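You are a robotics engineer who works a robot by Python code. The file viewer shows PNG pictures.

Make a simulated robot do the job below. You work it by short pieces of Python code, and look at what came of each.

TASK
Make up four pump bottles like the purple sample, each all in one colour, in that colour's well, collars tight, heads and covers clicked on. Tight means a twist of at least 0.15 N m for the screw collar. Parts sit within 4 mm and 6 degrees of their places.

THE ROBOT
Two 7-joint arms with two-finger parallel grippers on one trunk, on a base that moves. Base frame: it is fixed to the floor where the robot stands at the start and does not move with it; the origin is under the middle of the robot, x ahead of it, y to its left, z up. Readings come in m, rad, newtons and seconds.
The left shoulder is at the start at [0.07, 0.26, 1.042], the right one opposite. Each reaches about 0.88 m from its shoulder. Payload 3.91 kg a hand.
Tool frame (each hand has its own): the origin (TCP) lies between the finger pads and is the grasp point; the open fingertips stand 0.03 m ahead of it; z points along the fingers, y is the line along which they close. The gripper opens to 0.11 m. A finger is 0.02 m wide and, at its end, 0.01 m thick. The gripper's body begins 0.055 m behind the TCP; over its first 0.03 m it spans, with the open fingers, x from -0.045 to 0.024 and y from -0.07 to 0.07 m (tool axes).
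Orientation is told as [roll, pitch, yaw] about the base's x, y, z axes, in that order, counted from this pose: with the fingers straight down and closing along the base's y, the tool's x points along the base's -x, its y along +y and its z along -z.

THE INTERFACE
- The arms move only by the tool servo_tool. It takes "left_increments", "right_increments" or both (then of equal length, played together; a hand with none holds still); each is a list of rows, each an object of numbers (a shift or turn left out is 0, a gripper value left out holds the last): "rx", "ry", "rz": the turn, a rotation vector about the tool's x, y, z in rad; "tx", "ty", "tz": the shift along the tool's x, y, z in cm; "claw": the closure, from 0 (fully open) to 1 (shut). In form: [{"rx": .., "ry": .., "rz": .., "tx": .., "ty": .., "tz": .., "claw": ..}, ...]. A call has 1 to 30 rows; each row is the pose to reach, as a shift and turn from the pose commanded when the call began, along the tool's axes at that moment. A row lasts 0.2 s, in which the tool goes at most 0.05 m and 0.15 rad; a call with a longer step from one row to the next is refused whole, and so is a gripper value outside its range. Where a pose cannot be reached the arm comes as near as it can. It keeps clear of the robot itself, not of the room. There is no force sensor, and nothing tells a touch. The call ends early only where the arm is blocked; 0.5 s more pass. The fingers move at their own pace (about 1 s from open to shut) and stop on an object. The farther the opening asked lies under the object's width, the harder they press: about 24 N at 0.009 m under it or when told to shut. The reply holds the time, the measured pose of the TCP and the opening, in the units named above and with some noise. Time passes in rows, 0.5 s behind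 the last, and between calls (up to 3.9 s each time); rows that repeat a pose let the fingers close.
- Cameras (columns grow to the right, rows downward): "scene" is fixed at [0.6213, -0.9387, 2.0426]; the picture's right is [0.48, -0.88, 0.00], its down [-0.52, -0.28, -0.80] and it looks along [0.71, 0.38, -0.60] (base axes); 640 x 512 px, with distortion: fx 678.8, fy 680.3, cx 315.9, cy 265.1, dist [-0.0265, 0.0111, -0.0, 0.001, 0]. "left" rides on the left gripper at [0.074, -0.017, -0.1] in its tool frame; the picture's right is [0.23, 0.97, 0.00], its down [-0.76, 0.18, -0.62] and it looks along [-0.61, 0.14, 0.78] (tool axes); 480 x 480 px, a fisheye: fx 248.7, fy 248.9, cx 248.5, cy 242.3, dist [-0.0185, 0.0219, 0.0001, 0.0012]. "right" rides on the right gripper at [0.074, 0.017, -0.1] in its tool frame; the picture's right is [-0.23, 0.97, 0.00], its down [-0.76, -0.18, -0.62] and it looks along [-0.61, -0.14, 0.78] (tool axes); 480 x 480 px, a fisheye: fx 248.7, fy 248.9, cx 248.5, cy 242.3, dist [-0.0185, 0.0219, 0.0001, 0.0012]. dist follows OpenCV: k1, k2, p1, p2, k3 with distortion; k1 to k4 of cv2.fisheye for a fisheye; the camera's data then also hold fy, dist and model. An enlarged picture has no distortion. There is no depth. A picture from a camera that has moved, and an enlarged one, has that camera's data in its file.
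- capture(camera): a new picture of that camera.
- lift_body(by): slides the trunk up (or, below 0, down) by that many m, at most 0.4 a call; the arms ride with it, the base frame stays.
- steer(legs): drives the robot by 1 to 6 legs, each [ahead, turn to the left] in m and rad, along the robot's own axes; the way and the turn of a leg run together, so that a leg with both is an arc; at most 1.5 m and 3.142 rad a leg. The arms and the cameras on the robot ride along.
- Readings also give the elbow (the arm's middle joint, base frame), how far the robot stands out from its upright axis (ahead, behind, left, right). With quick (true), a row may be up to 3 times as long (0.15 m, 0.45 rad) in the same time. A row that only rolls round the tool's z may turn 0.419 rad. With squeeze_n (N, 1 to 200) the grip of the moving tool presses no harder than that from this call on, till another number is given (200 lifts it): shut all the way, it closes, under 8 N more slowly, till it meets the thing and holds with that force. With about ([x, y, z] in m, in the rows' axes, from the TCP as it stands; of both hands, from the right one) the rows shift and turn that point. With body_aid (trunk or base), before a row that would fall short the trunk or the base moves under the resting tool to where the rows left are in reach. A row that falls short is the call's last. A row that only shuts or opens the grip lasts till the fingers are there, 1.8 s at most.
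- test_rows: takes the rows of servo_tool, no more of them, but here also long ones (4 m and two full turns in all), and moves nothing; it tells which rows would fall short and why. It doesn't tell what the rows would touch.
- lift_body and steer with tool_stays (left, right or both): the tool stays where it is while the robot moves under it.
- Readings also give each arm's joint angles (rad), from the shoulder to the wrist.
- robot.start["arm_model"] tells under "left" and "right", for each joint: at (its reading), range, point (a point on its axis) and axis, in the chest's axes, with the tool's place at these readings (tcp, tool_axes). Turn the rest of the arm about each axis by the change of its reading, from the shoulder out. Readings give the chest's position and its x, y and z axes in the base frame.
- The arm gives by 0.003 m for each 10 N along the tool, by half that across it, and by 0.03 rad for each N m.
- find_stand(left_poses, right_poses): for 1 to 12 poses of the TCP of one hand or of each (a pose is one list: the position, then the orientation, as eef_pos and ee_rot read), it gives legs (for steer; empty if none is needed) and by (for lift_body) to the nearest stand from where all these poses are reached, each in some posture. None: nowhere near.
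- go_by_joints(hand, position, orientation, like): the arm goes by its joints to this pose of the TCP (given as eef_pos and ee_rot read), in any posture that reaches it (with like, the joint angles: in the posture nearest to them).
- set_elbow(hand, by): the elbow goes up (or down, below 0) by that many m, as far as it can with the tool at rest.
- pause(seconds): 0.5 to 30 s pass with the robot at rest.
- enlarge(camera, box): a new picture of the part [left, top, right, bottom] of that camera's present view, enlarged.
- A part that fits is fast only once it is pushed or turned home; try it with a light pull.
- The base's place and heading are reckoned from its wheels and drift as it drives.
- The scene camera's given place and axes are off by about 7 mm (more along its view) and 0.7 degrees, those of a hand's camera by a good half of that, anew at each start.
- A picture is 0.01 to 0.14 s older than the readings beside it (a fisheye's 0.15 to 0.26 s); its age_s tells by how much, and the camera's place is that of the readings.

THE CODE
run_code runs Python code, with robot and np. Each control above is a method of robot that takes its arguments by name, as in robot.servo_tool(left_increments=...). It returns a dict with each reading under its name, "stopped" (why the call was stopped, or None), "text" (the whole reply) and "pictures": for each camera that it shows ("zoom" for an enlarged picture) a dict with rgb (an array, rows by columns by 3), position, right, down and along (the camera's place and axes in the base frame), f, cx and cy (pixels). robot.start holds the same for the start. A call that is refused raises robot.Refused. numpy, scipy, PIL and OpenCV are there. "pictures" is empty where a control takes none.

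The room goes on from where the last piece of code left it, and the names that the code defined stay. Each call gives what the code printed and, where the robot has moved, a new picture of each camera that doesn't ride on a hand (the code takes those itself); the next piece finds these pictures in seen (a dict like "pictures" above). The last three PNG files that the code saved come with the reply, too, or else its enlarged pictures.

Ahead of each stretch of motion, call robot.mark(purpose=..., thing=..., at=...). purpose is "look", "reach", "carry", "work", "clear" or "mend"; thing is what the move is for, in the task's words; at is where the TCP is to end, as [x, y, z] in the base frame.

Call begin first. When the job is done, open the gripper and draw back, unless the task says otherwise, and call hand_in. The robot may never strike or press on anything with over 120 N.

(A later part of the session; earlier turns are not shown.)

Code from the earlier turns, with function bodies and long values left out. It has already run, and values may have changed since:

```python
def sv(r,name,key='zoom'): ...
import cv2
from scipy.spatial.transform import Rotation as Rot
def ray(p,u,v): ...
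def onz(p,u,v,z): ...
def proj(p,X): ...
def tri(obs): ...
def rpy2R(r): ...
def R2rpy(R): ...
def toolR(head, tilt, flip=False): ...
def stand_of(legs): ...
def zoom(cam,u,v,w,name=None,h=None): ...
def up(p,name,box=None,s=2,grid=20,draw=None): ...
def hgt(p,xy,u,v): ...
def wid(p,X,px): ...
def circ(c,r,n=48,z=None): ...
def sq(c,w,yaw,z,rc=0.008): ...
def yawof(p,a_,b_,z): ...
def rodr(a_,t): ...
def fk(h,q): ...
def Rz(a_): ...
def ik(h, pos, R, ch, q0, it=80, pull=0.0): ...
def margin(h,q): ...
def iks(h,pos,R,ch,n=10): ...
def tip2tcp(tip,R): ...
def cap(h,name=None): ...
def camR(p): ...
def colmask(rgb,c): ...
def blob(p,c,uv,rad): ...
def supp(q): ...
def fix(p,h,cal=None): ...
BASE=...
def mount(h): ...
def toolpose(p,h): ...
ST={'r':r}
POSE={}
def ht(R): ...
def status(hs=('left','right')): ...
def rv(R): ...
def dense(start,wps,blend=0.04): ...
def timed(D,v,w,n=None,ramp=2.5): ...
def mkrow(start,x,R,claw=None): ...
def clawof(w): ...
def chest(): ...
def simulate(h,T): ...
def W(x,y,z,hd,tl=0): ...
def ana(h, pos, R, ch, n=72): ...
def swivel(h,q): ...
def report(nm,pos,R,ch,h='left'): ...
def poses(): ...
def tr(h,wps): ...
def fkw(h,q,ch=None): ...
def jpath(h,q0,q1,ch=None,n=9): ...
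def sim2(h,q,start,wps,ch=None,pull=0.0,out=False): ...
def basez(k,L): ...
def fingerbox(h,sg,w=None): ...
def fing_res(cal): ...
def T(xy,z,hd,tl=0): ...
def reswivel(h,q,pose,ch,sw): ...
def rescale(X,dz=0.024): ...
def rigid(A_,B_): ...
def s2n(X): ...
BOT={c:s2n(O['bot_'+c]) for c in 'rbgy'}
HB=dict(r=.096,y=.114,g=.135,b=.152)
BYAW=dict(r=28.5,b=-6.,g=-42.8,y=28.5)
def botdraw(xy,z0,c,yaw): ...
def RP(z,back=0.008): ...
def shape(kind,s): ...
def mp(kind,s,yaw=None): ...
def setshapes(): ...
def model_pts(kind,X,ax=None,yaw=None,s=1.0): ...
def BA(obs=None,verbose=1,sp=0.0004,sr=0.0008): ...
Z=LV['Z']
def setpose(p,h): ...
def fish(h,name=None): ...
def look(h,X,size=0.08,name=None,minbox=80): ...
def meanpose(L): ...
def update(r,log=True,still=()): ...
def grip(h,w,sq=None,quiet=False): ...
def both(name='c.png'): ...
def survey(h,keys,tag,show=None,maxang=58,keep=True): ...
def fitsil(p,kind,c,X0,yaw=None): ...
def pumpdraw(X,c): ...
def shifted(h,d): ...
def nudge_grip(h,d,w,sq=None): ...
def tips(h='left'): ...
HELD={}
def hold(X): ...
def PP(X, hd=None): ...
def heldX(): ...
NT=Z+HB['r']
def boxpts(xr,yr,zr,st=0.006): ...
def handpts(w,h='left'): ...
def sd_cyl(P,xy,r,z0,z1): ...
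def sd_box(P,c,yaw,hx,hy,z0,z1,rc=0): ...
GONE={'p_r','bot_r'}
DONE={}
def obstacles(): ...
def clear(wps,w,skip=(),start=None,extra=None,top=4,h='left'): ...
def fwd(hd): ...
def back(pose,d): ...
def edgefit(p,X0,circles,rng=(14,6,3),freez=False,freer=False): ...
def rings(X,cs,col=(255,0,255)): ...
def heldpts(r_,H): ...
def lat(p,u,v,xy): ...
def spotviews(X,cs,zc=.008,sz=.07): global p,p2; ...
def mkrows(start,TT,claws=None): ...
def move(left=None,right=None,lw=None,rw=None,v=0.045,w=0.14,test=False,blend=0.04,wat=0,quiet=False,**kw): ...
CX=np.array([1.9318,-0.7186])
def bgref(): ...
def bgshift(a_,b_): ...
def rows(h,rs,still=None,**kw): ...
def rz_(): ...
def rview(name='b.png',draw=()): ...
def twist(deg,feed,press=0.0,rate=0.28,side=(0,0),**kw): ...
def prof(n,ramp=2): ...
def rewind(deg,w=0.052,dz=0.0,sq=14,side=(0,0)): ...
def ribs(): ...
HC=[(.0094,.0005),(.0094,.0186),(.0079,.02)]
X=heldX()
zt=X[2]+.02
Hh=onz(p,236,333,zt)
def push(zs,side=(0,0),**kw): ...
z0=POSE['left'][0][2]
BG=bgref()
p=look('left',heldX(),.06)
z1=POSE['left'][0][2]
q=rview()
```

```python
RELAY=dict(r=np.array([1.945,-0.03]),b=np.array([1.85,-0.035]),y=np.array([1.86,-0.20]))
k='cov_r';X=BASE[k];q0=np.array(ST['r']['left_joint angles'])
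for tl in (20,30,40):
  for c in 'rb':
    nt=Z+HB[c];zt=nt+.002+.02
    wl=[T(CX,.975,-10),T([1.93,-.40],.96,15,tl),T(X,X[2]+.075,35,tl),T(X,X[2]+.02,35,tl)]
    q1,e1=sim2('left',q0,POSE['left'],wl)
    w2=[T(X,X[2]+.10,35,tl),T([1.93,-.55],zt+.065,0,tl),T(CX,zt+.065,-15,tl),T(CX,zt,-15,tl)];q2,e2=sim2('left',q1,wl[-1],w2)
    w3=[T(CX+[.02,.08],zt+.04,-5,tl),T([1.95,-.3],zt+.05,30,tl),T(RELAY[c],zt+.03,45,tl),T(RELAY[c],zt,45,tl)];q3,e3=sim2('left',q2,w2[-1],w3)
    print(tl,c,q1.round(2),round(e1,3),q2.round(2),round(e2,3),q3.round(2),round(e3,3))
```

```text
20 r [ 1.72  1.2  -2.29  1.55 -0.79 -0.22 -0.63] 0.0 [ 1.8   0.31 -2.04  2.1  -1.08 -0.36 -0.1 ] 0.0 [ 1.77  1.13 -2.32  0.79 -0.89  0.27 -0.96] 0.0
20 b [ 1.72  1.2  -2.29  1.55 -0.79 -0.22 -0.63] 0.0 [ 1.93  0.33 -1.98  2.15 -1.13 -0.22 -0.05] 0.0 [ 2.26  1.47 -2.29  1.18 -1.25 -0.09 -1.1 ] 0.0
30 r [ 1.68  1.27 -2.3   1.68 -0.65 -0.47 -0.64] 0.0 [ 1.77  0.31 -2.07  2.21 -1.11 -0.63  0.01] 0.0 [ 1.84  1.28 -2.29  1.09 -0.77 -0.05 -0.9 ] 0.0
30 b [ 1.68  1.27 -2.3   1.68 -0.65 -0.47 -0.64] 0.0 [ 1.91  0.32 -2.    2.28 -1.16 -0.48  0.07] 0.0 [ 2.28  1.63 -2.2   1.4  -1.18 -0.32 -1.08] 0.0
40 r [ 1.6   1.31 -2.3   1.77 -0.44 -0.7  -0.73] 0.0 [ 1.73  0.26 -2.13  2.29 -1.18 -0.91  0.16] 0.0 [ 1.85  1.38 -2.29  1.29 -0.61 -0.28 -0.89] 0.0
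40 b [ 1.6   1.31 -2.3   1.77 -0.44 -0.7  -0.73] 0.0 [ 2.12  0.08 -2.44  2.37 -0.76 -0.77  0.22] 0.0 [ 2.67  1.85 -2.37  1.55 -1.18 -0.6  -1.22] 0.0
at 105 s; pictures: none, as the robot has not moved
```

```python
robot.mark(purpose='clear',thing='red head',at=list(POSE['left'][0]))
grip('left',0.04,quiet=True)
def covpose(X,z,hd=35): return T(X[:2]+.005*fwd(hd),X[2]+z,hd,20)
wl=[T(CX,.965,-13,2),T([1.93,-.42],.95,15,20),covpose(X,.078)]
print(clear(wl,.058,(k,)))
robot.mark(purpose='reach',thing='red cover',at=list(wl[-1][0]))
move(left=wl,lw=0.058,wat=.3)
o=survey('left',[k,'col_b','h_y','col_y'],'L13','a.png',62)
q=rview();both()
```

```text
[('other', 56), ('h_y', 67), ('col_y', 74), ('board', 75)]
left n 15 err mm [ 0.3 -0.2  2.3] deg [ 0.1  -0.36  0.07]
left [ 1.9323 -0.2204  0.9169] head/tilt/lean 35.07 20.35 0.13 w 0.058 q [1.77, 1.26, -2.1, 1.6, -1.02, -0.23, -0.65] elb [1.64, -0.22, 1.25]
cov_r [ 1.935  -0.2159] d [-1.2  1.3] grow 0.7 med 0.28 rad 123 
col_b [ 2.0789 -0.1931] d [-0.4  1.2] grow -0.4 med 0.27 rad 94 
h_y [ 1.8795 -0.2392] d [-0.7  1.3] grow 2.6 med 0.42 rad 65
at 109 s; pictures: scene, a.png, b.png, c.png
```

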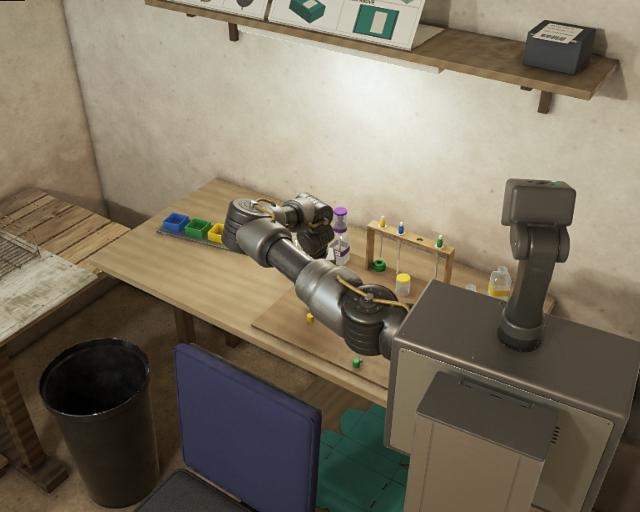

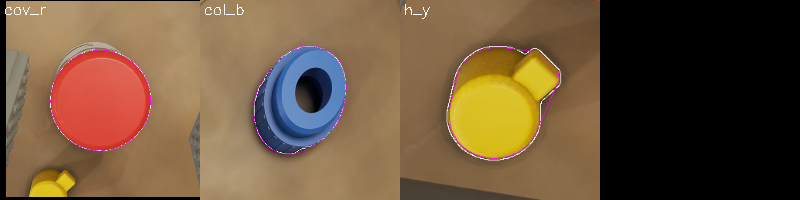

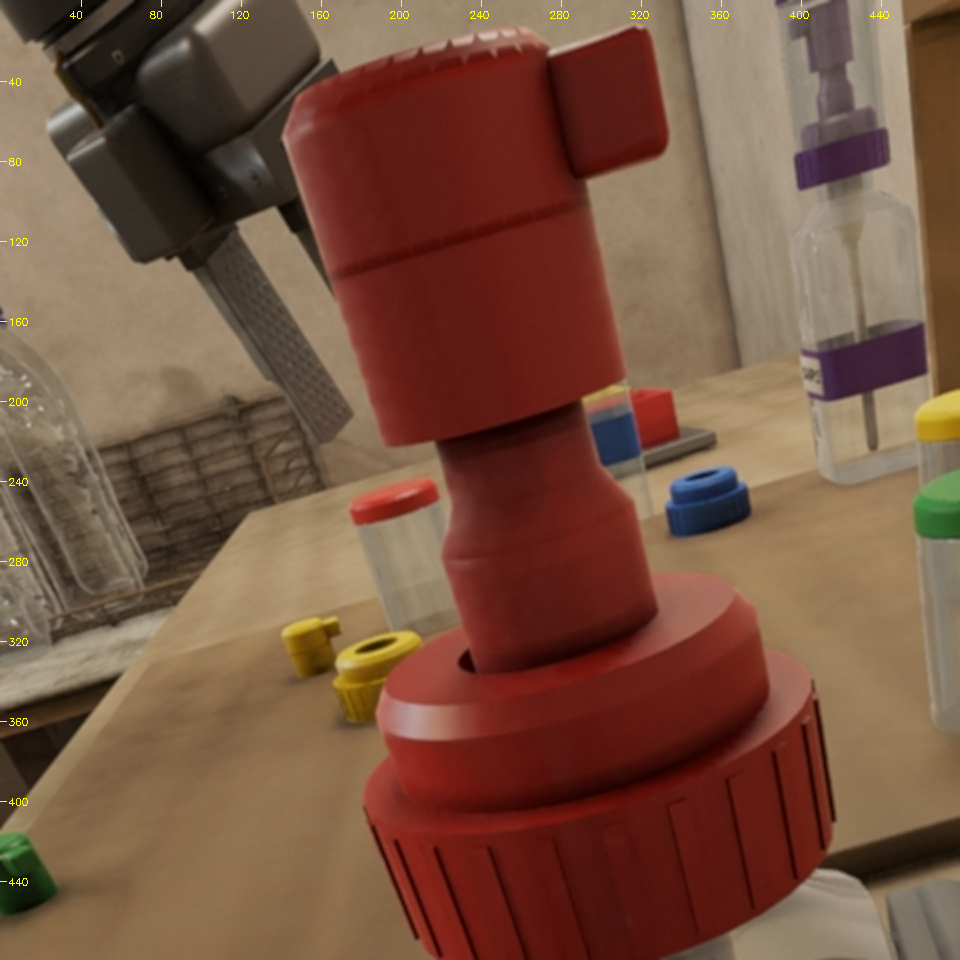

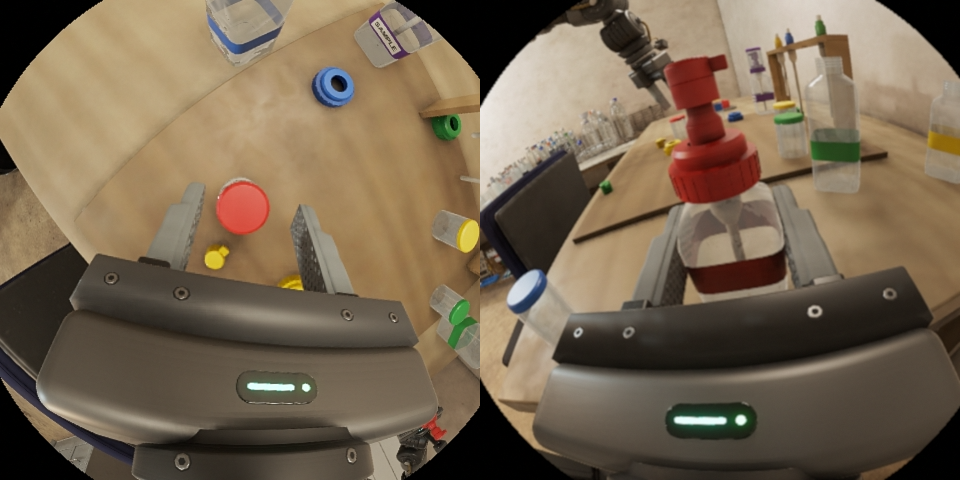

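```python
X=o[k];robot.mark(purpose='reach',thing='red cover',at=list(covpose(X,.02)[0]))
move(left=[covpose(X,.02)],v=.025)
o=survey('left',[k],'L14','a.png',62,keep=False);rel=POSE['left'][1].T@(o[k]-POSE['left'][0]);print('rel',rel)
if abs(rel[1])<.005 and np.linalg.norm(o[k]-X)<.005:
    nudge_grip('left',POSE['left'][1]@[0,rel[1]*.7,0],0,200)
    p=look('left',o[k]+[0,0,.05],.06);CC=[(.0179,.0558),(.0199,.0538)]
    X0=POSE['left'][0]+POSE['left'][1]@[rel[0],0,rel[2]];X0[2]=o[k][2]
    X,m_,rr_=edgefit(p,X0,[(.0179,.0558),(.0199,.0538,35,50),(.0199,.0538,215,50)],rng=(10,5,3));print(X,m_);hold(X)
    up(p,'b.png',s=1.5,grid=40,draw=rings(X,CC))
```

```text
left n 5 err mm [-0.7  1.2 -1.1] deg [-0.13  0.29  0.08]
left [ 1.93   -0.2177  0.8556] head/tilt/lean 35.08 19.69 -0.06 w 0.058 q [1.61, 1.22, -2.12, 1.52, -0.84, -0.23, -0.68] elb [1.65, -0.23, 1.22]
cov_r [ 1.9348 -0.2149] d [-1.4  2.3] grow -1.4 med 0.36 rad 119 
rel [-0.0107  0.0005  0.0462]
left [ 1.9289 -0.2182  0.8546] head/tilt/lean 35.03 19.84 -0.48 w 0.0394 q [1.6, 1.22, -2.12, 1.52, -0.85, -0.24, -0.67] elb [1.66, -0.23, 1.22]
[ 1.9334 -0.2143  0.8084] 0.0
held at [-0.0101 -0.0003  0.0454]
at 112 s; pictures: scene, a.png, b.png
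```

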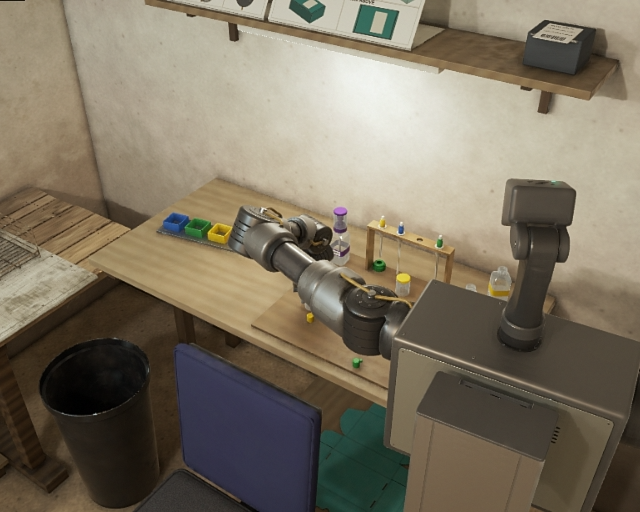

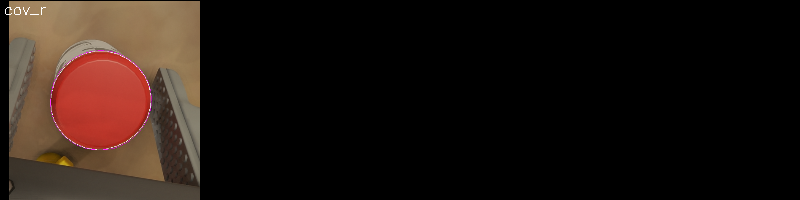

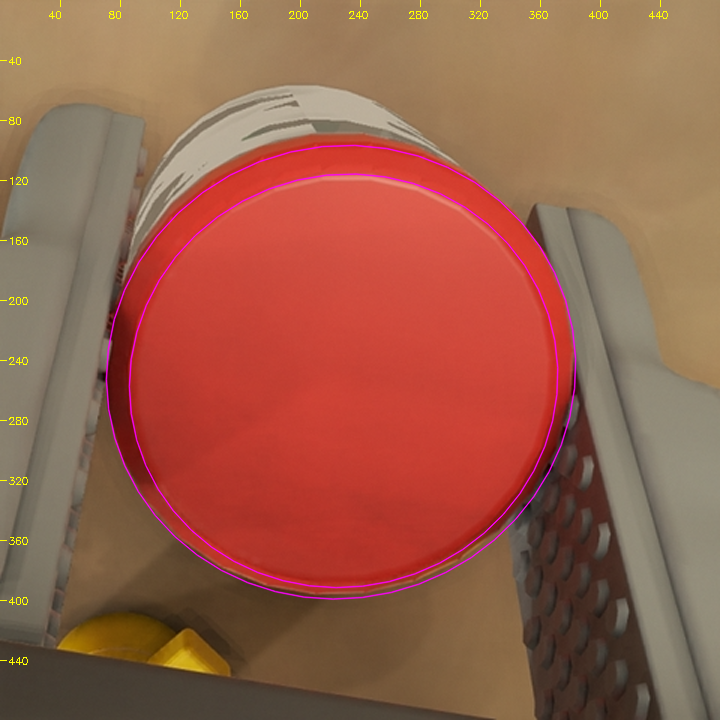

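```python
def hold(X):
    x,R=POSE['left'];hd_,tl_,_=ht(R);off=R.T@(np.array(X)-x);off[1]*=.3;HELD.update(off=off,R=toolR(hd_,tl_),hd=hd_);print('held at',off)
hold(X);GONE.add(k);CX=np.array([1.9315,-0.7182])
HT=NT+.047
wl=[PP(X+[0,0,.07]),PP([1.93,-.58,HT+.025],0),PP([*CX,HT+.025],-15),PP([*CX,HT+.005],-15)]
robot.mark(purpose='carry',thing='red cover',at=list(wl[-1][0]))
move(left=wl,blend=.04)
X=heldX();print(X)
p=look('left',[*CX,NT],.09);up(p,'a.png',s=1.5,grid=40,draw=rings(X,CC)+rings([*CX,NT],[(.0203,.002),(.0203,-.0105)],(0,255,255))+[(sq(CX,.0505,-15,Z+z,.01),(0,255,255)) for z in(.0571,)]+[(fingerbox('right',s_),(0,255,0)) for s_ in(1,-1)])
p2=look('right',[*CX,HT],.07);up(p2,'b.png',s=2,grid=40,draw=rings(X,[(.0199,0)])+rings([*CX,NT],[(.0094,.0265),(.0094,.045)],(0,255,255)))
```

```text
held at [-0.0101 -0.0001  0.0454]
left n 16 err mm [ 0.7 -0.8  1.6] deg [-0.2  -0.07 -0.04]
left [ 1.9265 -0.7176  0.9941] head/tilt/lean -15.04 19.96 0.17 w 0.0394 q [1.88, 0.33, -1.95, 2.12, -1.15, -0.24, -0.08] elb [1.86, -0.48, 1.33]
[ 1.9322 -0.7192  0.9479]
at 115 s; pictures: scene, a.png, b.png
```

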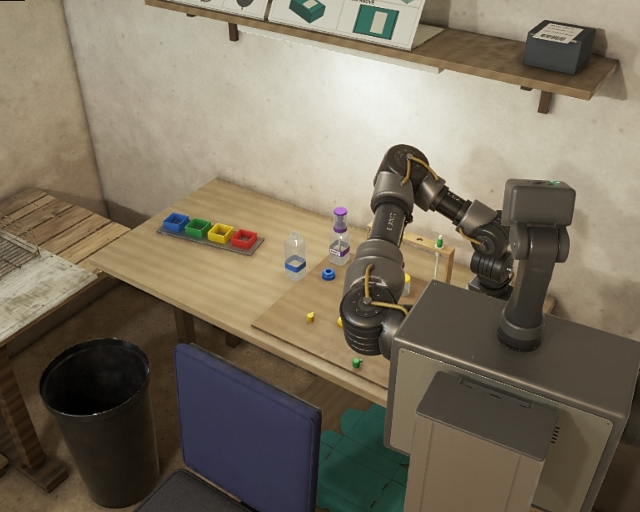

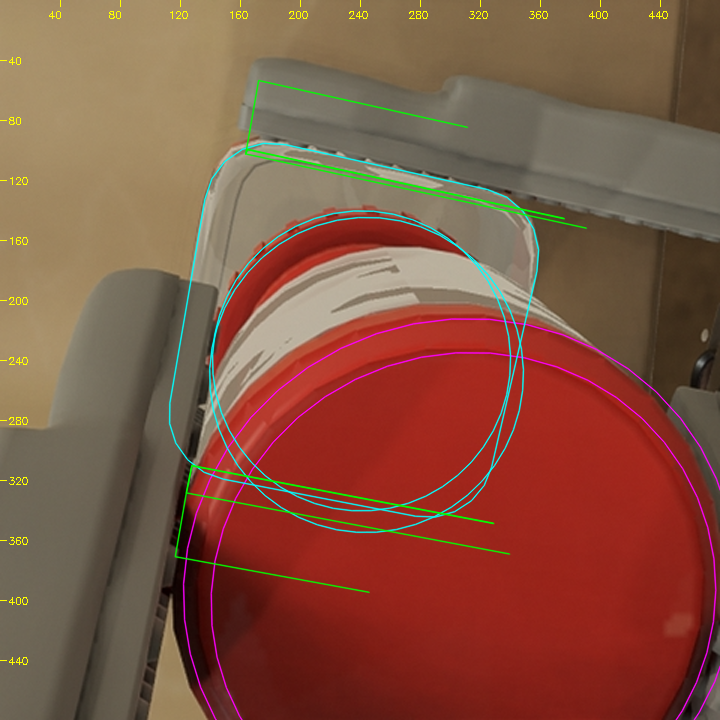

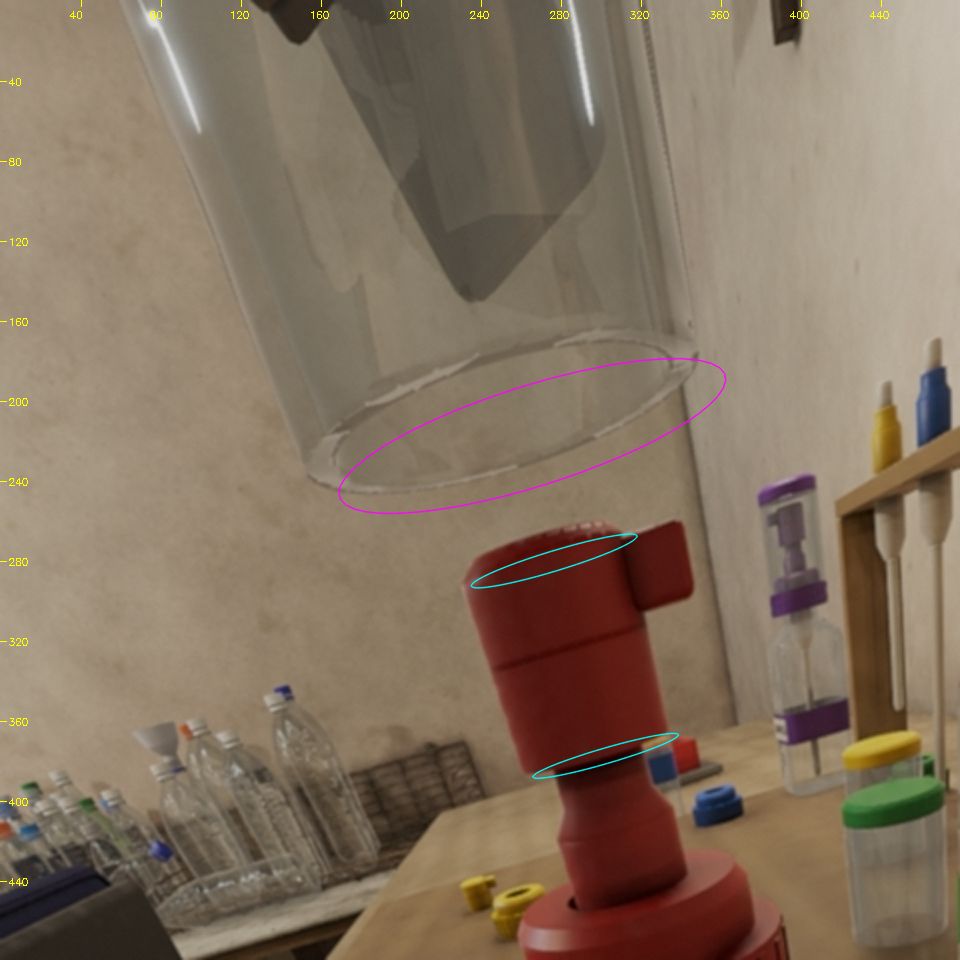

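```python
a1=lat(p2,251,205,CX);a2=lat(p2,274,279,CX);a3=lat(p2,298,375,CX);print(a1,a2,a3)
print('collar step',lat(q,299,364,CX))
dx=((a2[0]+a3[0])/2-a1[0])*1e-3;gap=a1[1]-(a3[1]-.0245);print(dx,gap)
d=np.r_[dx*.85*fwd(-15),0]
robot.mark(purpose='carry',thing='red cover',at=list(POSE['left'][0]+d-[0,0,gap]))
move(left=[shifted('left',d+[0,0,-.005]),shifted('left',d+[0,0,-(gap-.011)])],v=.014,blend=.003)
X=heldX()
p2=look('right',[*CX,NT+.012],.07);up(p2,'b.png',s=2,grid=40,draw=rings(X,[(.0199,0)]))
```

```text
(-1.1, 0.9511) (-0.4, 0.9397) (-0.8, 0.9215)
collar step (-0.4, 0.8969)
0.0005 0.054099999999999926
left n 6 err mm [0.7 0.3 0.3] deg [0.07 0.08 0.02]
left [ 1.9276 -0.7174  0.9513] head/tilt/lean -15.01 19.86 0.13 w 0.0394 q [1.78, 0.32, -1.99, 2.08, -1.13, -0.34, -0.12] elb [1.87, -0.48, 1.3]
at 117 s; pictures: scene, b.png
```

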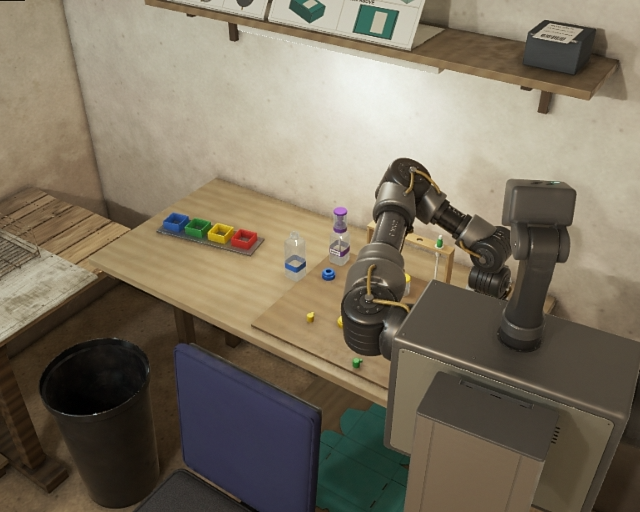

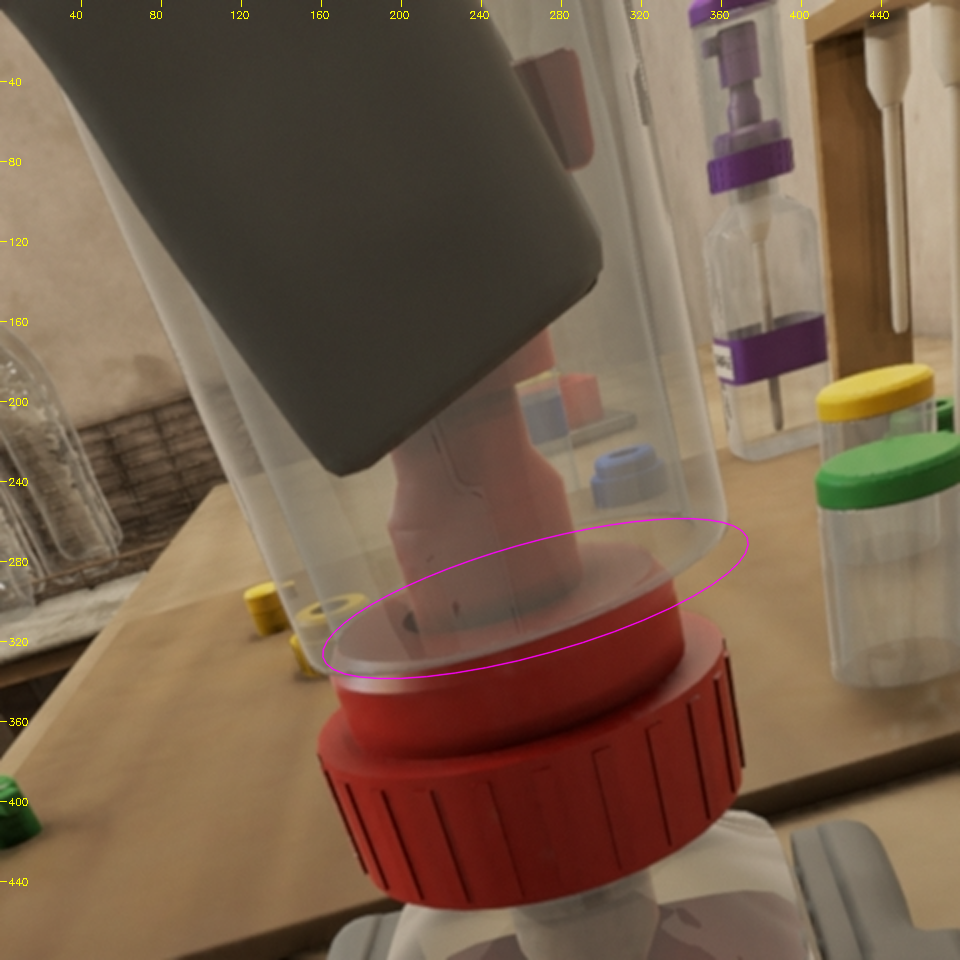

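```python
print(lat(p2,258,297,CX),lat(p2,260,349,CX),lat(p2,259.5,345,CX))
def rfit(p,xy,z,cs,rng=(12,5,3)):
    # fit a stack of circles seen from the side: free sideways and in height
    o=p['position'];f=(np.array(xy)-o[:2]);f/=np.linalg.norm(f);rt=np.array([f[1],-f[0],0]);im=cv2.GaussianBlur(p['rgb'].astype(np.float32),(0,0),1.0);X=np.r_[xy,z]
    return X,rt
Xa=np.r_[CX+.0012*fwd(-15),0.907];Xb=np.r_[CX-.0005*fwd(-15),.8969]
up(p2,'b.png',box=[120,220,400,470],s=3.4,grid=20,draw=rings(Xa,[(.0199,0)])+rings(Xb,[(.0202,0),(.0163,0),(.0152,.0085)],(0,255,255)))
p=look('left',[*CX,NT+.02],.07);up(p,'a.png',s=1.5,grid=40,draw=rings(X,CC+[(.0199,0)])+rings([*CX,NT],[(.0203,.002),(.0203,-.0105)],(0,255,255)))
```

```text
(0.5, 0.905) (-1.7, 0.8958) (-1.6, 0.8965)
at 117 s; pictures: b.png, a.png
```

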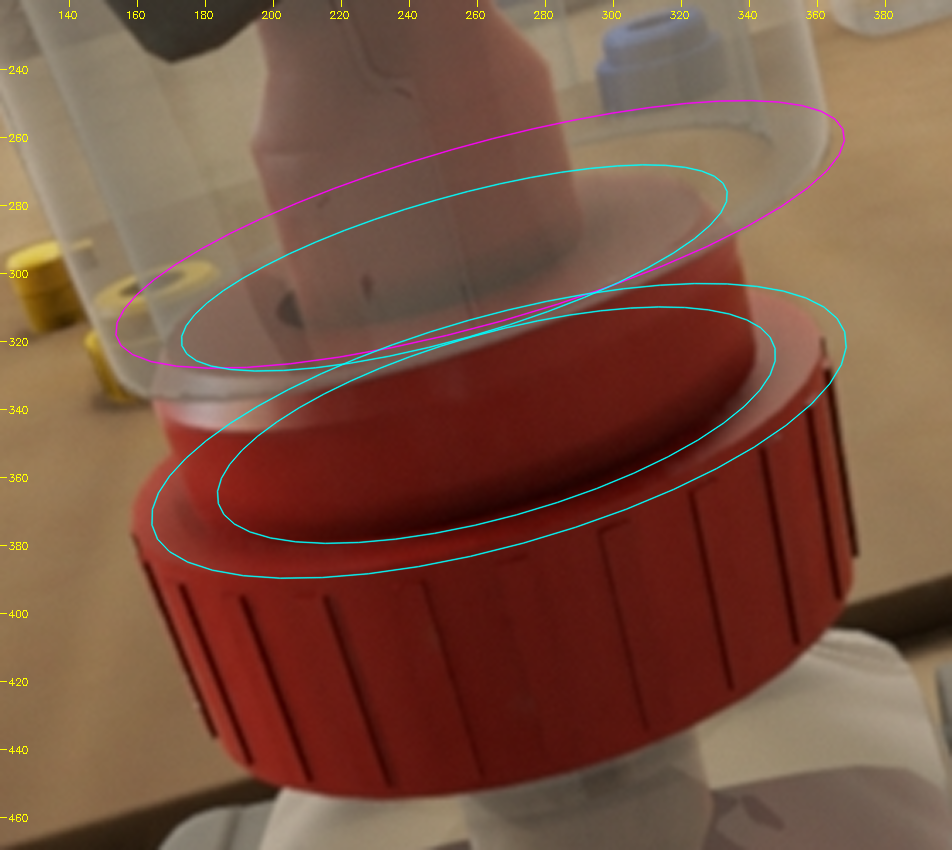

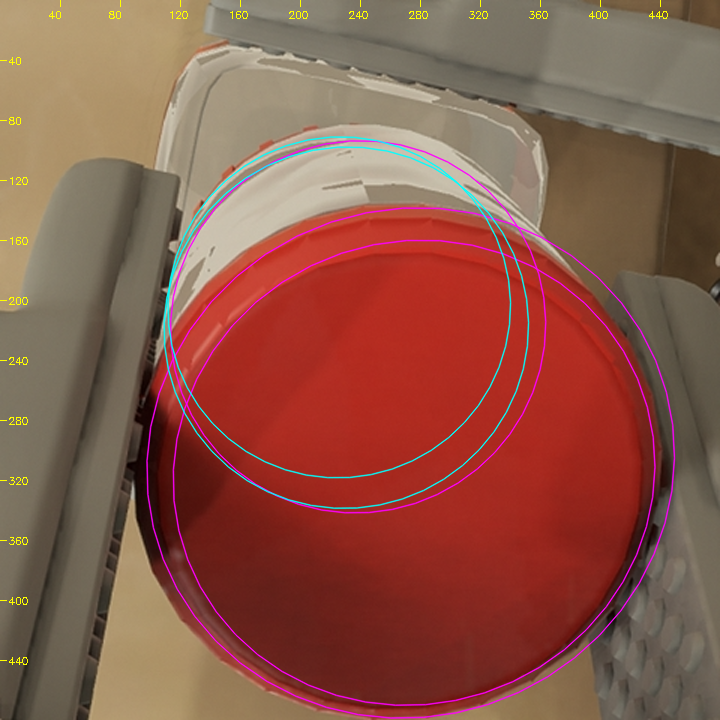

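```python
def about(pose,c,rotv,d=(0,0,0)):
    Rr=Rot.from_rotvec(rotv).as_matrix();return (np.array(c)+Rr@(pose[0]-c)+d,Rr@pose[1])
yax=POSE['left'][1][:,1]
g=about(POSE['left'],X,-np.radians(2.8)*yax,np.r_[-.0023*fwd(-15),0.0]);print(ht(g[1]))
robot.mark(purpose='mend',thing='red cover',at=list(g[0]))
move(left=[g],v=.005,w=.03)
X=heldX()
p2=look('right',[*CX,NT+.012],.07);up(p2,'b.png',s=2,grid=40)
p=look('left',[*CX,NT+.02],.07);up(p,'a.png',s=1.5,grid=40,draw=rings([*CX,NT],[(.0203,.002),(.0203,-.0105)],(0,255,255)))
```

```text
(-15.01, 17.06, 0.13)
left n 5 err mm [-0.6  0.6  0.1] deg [-0.03 -0.27 -0.02]
left [ 1.9269 -0.7168  0.9516] head/tilt/lean -15.03 17.33 0.09 w 0.0394 q [1.78, 0.31, -1.98, 2.06, -1.13, -0.28, -0.13] elb [1.86, -0.48, 1.3]
at 118 s; pictures: scene, b.png, a.png
```

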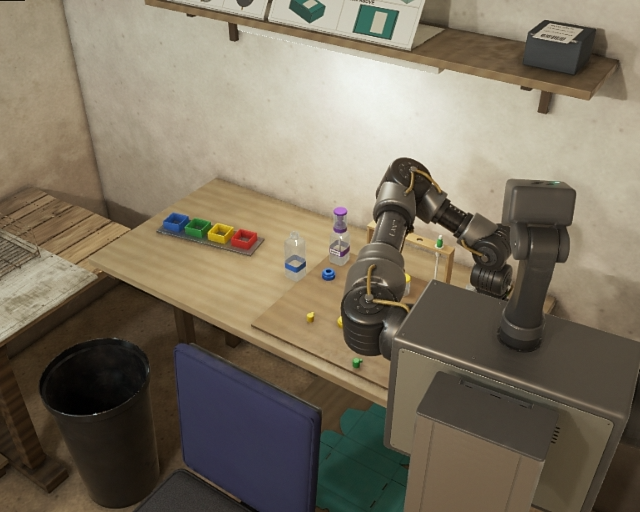

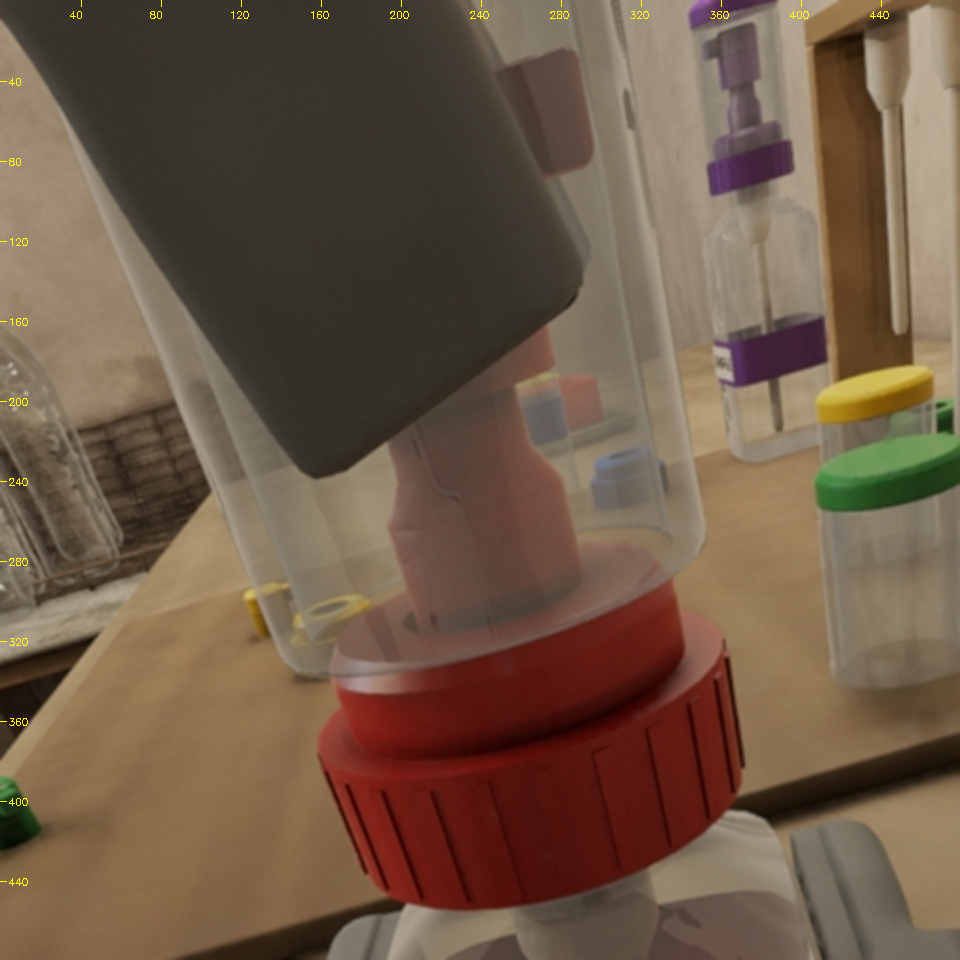

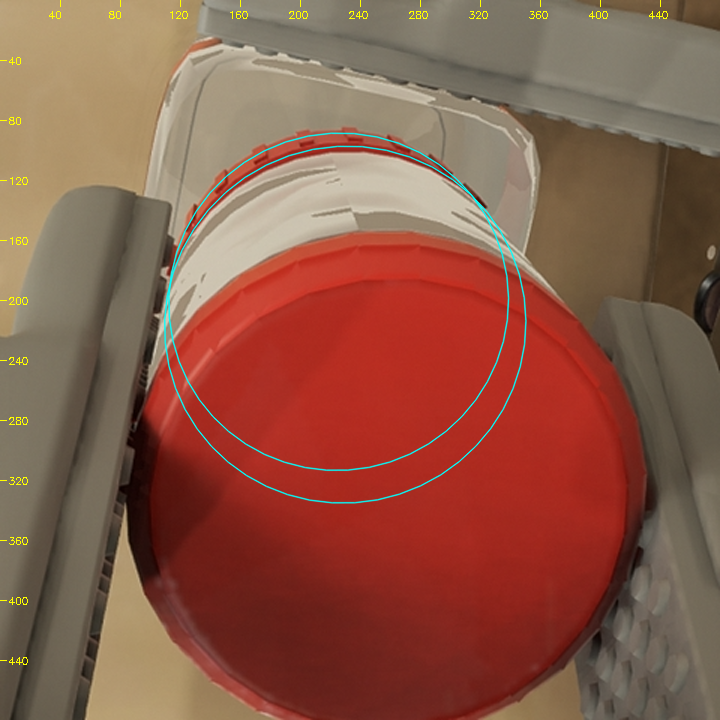

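```python
def vpush(zs,side=(0,0),**kw):
    R=POSE['left'][1];out=[]
    for z in zs:
        t=R.T@[side[0],side[1],-z]*100;out.append(dict(tx=float(t[0]),ty=float(t[1]),tz=float(t[2])))
    return rows('left',out,**kw)
robot.mark(purpose='work',thing='red cover',at=list(POSE['left'][0]-[0,0,.01]))
z0=POSE['left'][0][2];BG=bgref()
vpush([.002,.005,.008,.011,.014,.0155]);print('went down',z0-POSE['left'][0][2])
p2=look('right',[*CX,NT+.012],.07);up(p2,'b.png',s=2,grid=40)
```

```text
left [ 1.9258 -0.7178  0.9429] head/tilt/lean -15.11 17.51 -0.23 w 0.0394 q [1.76, 0.31, -1.99, 2.05, -1.13, -0.3, -0.14] elb [1.87, -0.48, 1.29]
right [ 1.9277 -0.7268  0.854 ] head/tilt/lean 75.03 89.99 0.15 w 0.0496 q [0.74, 0.3, -1.55, 1.41, 0.18, 0.27, -2.33] elb [1.76, -1.17, 0.96]
["left joints allow a turn about the tool's z of: [2.967, -3.142]"]
went down 0.008637287127787108
at 120 s; pictures: scene, b.png
```

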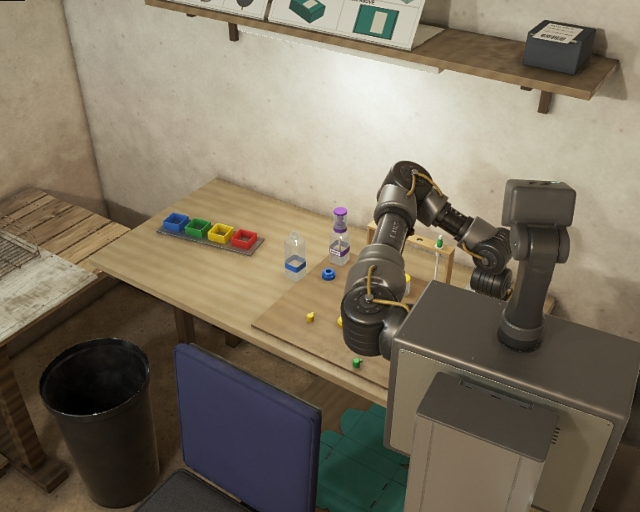

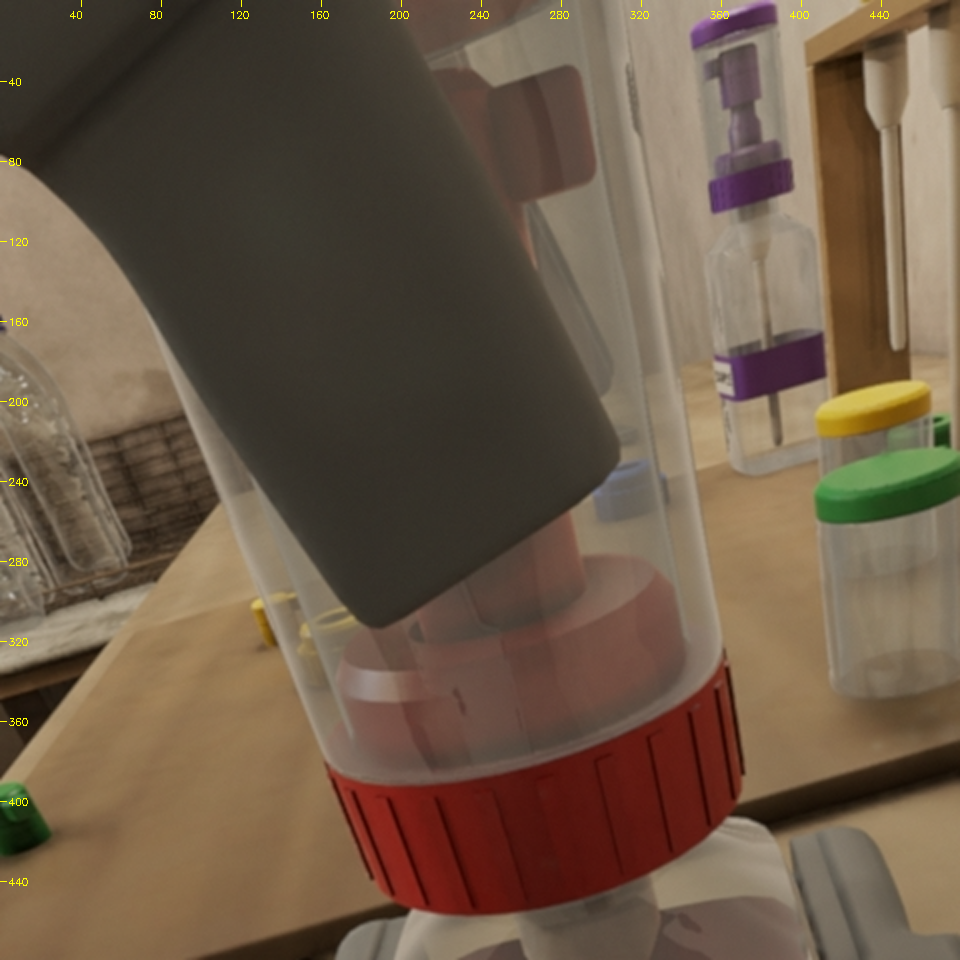

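```python
z1=POSE['left'][0][2]
vpush([-.003,-.006,-.009]);print('went up',POSE['left'][0][2]-z1,bgshift(BG,bgref()))
p2=look('right',[*CX,NT+.012],.07);up(p2,'b.png',s=1.5,grid=40)
```

```text
left [ 1.9266 -0.717   0.9424] head/tilt/lean -15.07 17.42 -0.02 w 0.0394 q [1.77, 0.31, -1.99, 2.05, -1.13, -0.3, -0.14] elb [1.87, -0.48, 1.29]
right [ 1.9274 -0.7265  0.8544] head/tilt/lean 75.18 89.78 0.04 w 0.0496 q [0.74, 0.3, -1.55, 1.42, 0.18, 0.26, -2.33] elb [1.76, -1.18, 0.96]
["left joints allow a turn about the tool's z of: [2.967, -3.142]"]
went up -0.0005629171357348639 yaw mrad 0.7 pitch 0.3 match 1.00
at 120 s; pictures: scene, b.png
```

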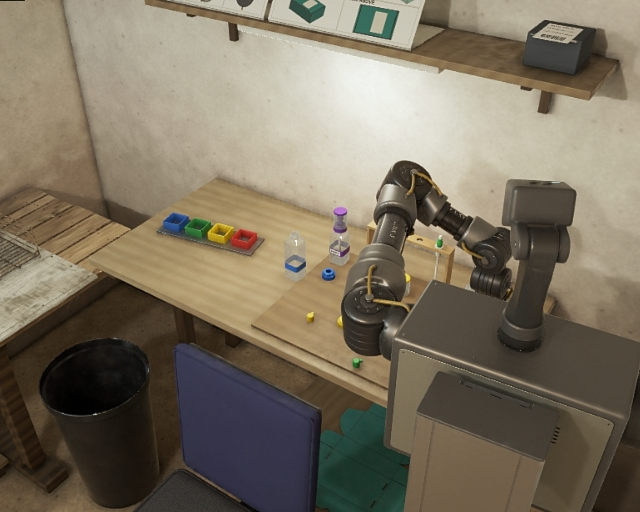

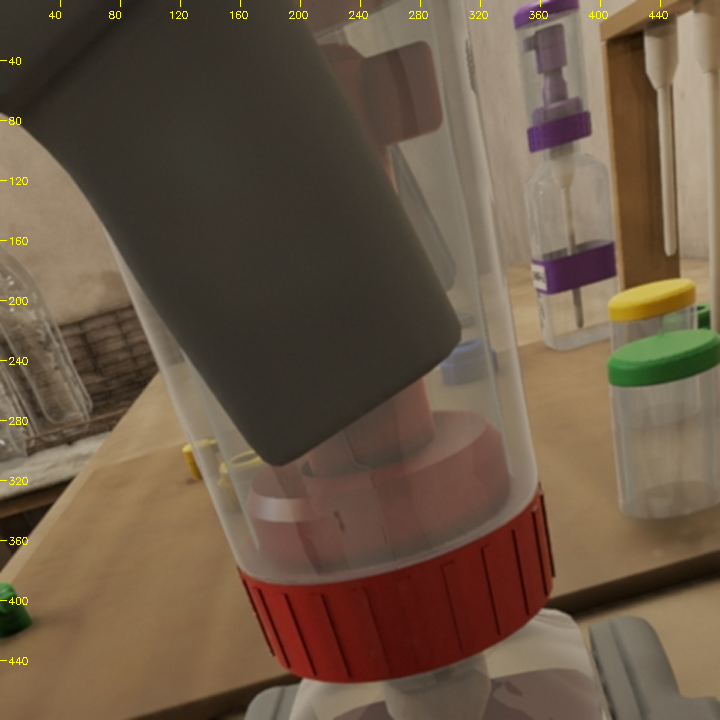

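```python
hold([*POSE['left'][0][:2]*0+heldX()[:2],Z]);
x,R=POSE['left'];HELD['off']=R.T@(np.r_[CX+[.0003,0],Z]-x);HELD['off'][1]=0;print(HELD['off'])
robot.mark(purpose='clear',thing='red bottle (right hand lets go)',at=list(POSE['right'][0]))
grip('right',0.11,quiet=True)
wl=[PP([*(CX+.02*fwd(75)),Z+.03]),PP([1.95,-.60,Z+.06],-5),PP([1.94,-.25,Z+.06],35),PP([*RELAY['r'],Z+.045],45),PP([*RELAY['r'],Z+.005],45)]
print(clear(wl,.04,('table',),extra=heldpts(.032,.1)))
robot.mark(purpose='carry',thing='red pump bottle',at=list(wl[-1][0]))
move(left=wl[:],blend=.04)
p3=zoom('scene',250,265,106,'a.png');both()
```

```text
held at [-0.0392 -0.      0.1383]
[-0.0379  0.      0.1387]
[('other', 22), ('col_y', 28), ('h_b', 30), ('h_y', 32)]
left n 19 err mm [-1.8  0.   2.7] deg [-0.22  0.06  0.  ]
left [ 1.9394 -0.0337  0.9501] head/tilt/lean 45.0 17.22 0.11 w 0.0394 q [1.67, 1.06, -2.16, 0.58, -1.03, 0.33, -1.11] elb [1.71, -0.26, 1.24]
at 126 s; pictures: scene, a.png, c.png
```

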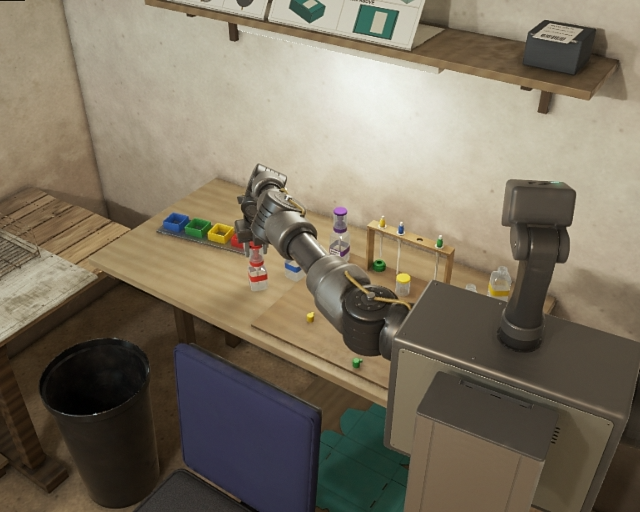

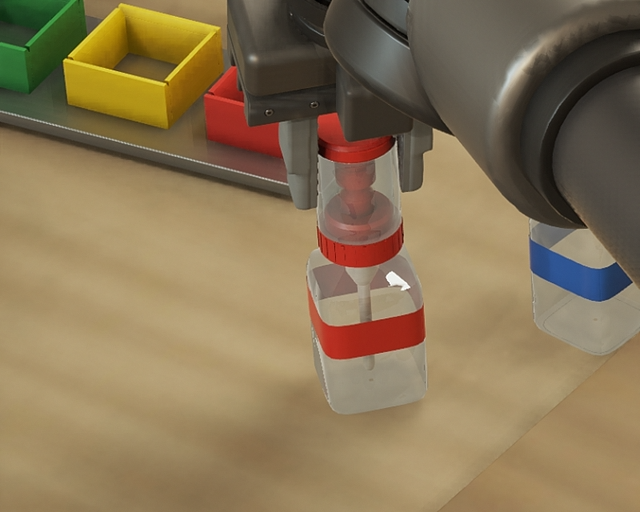

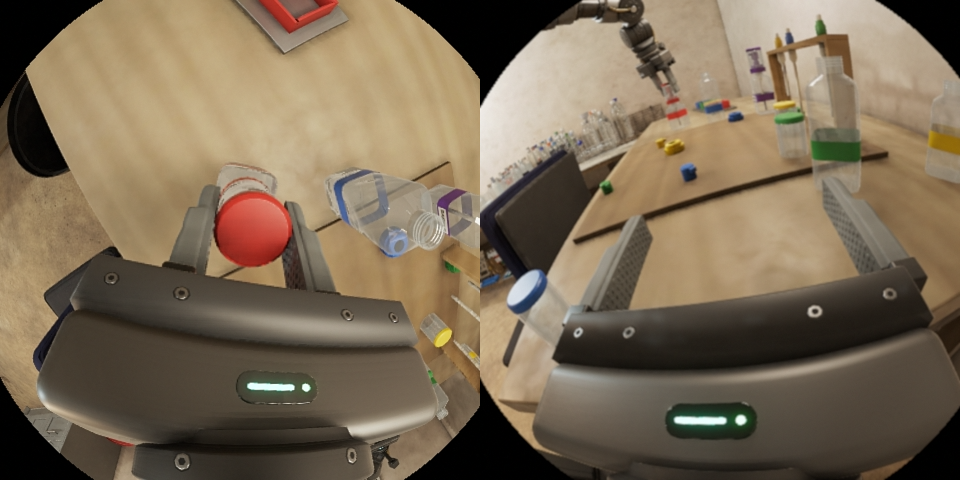

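```python
move(left=[shifted('left',[0,0,-.0078])],v=.008,quiet=True)
robot.mark(purpose='clear',thing='red pump bottle',at=list(POSE['left'][0]))
grip('left',0.062);DONE['r']=RELAY['r'].copy()
c='b';top=Z+HB[c]
p=look('left',[*BOT[c],top-.03],.09);up(p,'a.png',s=1.5,grid=40,draw=botdraw(BOT[c],Z,c,-7))
R0pose=(np.array([1.929,-0.7268,Z+.056]),toolR(75,90))
def RPc(c): return (R0pose[0]+[0,0,HB[c]-HB['r']],R0pose[1])
wl=[shifted('left',[-.003,-.003,.06]),T(BOT[c]+[-.03,.02],top+.035,20,20),T(BOT[c],top+.025,10,20)]
print(clear(wl,.062,('done_r',)),clear(wl,.062,top=2));move(left=wl,right=[RPc(c)],test=True)
```

```text
left n 4 err mm [ 0.5 -1.5  1.1] deg [0.38 0.29 0.13]
left [ 1.9397 -0.0353  0.9408] head/tilt/lean 45.16 17.31 -0.32 w 0.0625 q [1.65, 1.06, -2.15, 0.58, -1.01, 0.32, -1.1] elb [1.71, -0.26, 1.23]
[('bot_b', 29), ('sample', 90), ('table', 110), ('board', 111)] [('done_r', 7), ('bot_b', 29)]
left 8 rows; sim [ 1.7391  0.8456 -2.386   0.4066 -0.9282  0.7087 -1.523 ] 0.0001286699534610643
right 8 rows; sim [ 0.8149  0.3437 -1.5237  1.5986  0.1322  0.1218 -2.2861] 3.1412320106007385e-05
every row is in reach
at 128 s; pictures: scene, a.png
```

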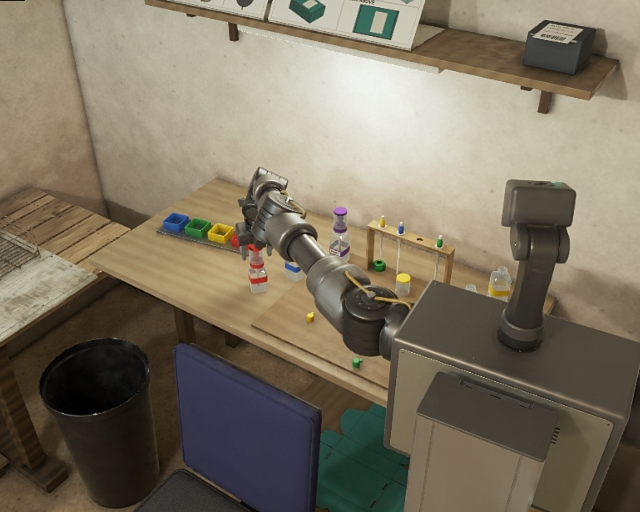

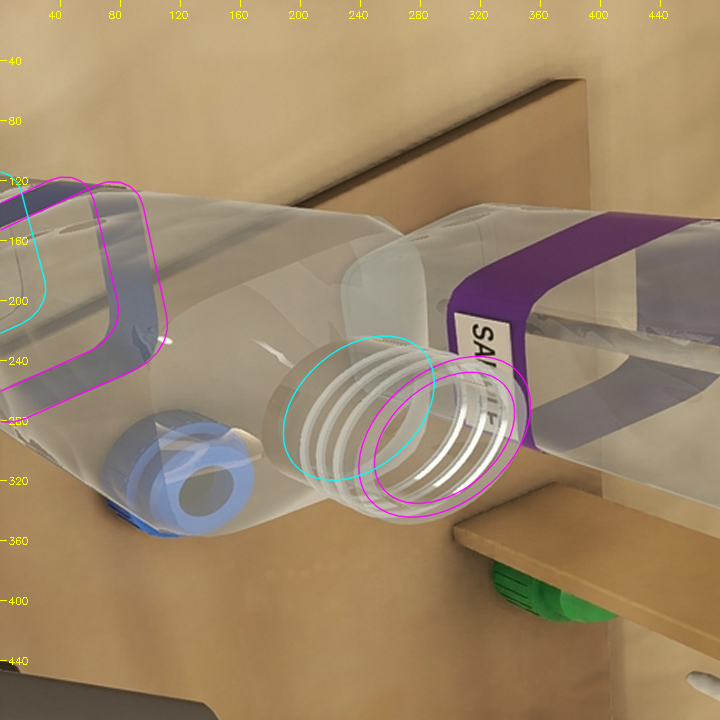

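```python
BOT[c]=(BOT[c]+onz(p,290,294,top)[:2])/2;BYAW[c]=-7.
wl=[shifted('left',[-.003,-.003,.06]),T(BOT[c]+[-.03,.02],top+.035,20,24),T(BOT[c],top+.022,12,25)]
robot.mark(purpose='reach',thing='blue bottle',at=list(wl[-1][0]))
move(left=wl,right=[RPc(c)],lw=.05,wat=.6)
p=look('left',[*BOT[c],top-.02],.09);up(p,'a.png',s=1.5,grid=40,draw=botdraw(BOT[c],Z,c,-7));both()
```

```text
left n 8 err mm [-0.3 -0.1  0.9] deg [-0.22  0.14 -0.06]
right n 8 err mm [ 1.2 -0.4  0. ] deg [ 0.2  -0.22 -0.05]
left [ 2.0329 -0.102   1.0043] head/tilt/lean 11.94 24.81 0.19 w 0.0506 q [1.79, 1.0, -2.17, 0.68, -0.93, 0.41, -1.5] elb [1.73, -0.27, 1.27]
right [ 1.9302 -0.7272  0.9146] head/tilt/lean 74.95 90.25 0.16 w 0.11 q [0.81, 0.35, -1.52, 1.6, 0.13, 0.13, -2.29] elb [1.77, -1.19, 0.98]
at 130 s; pictures: scene, a.png, c.png
```

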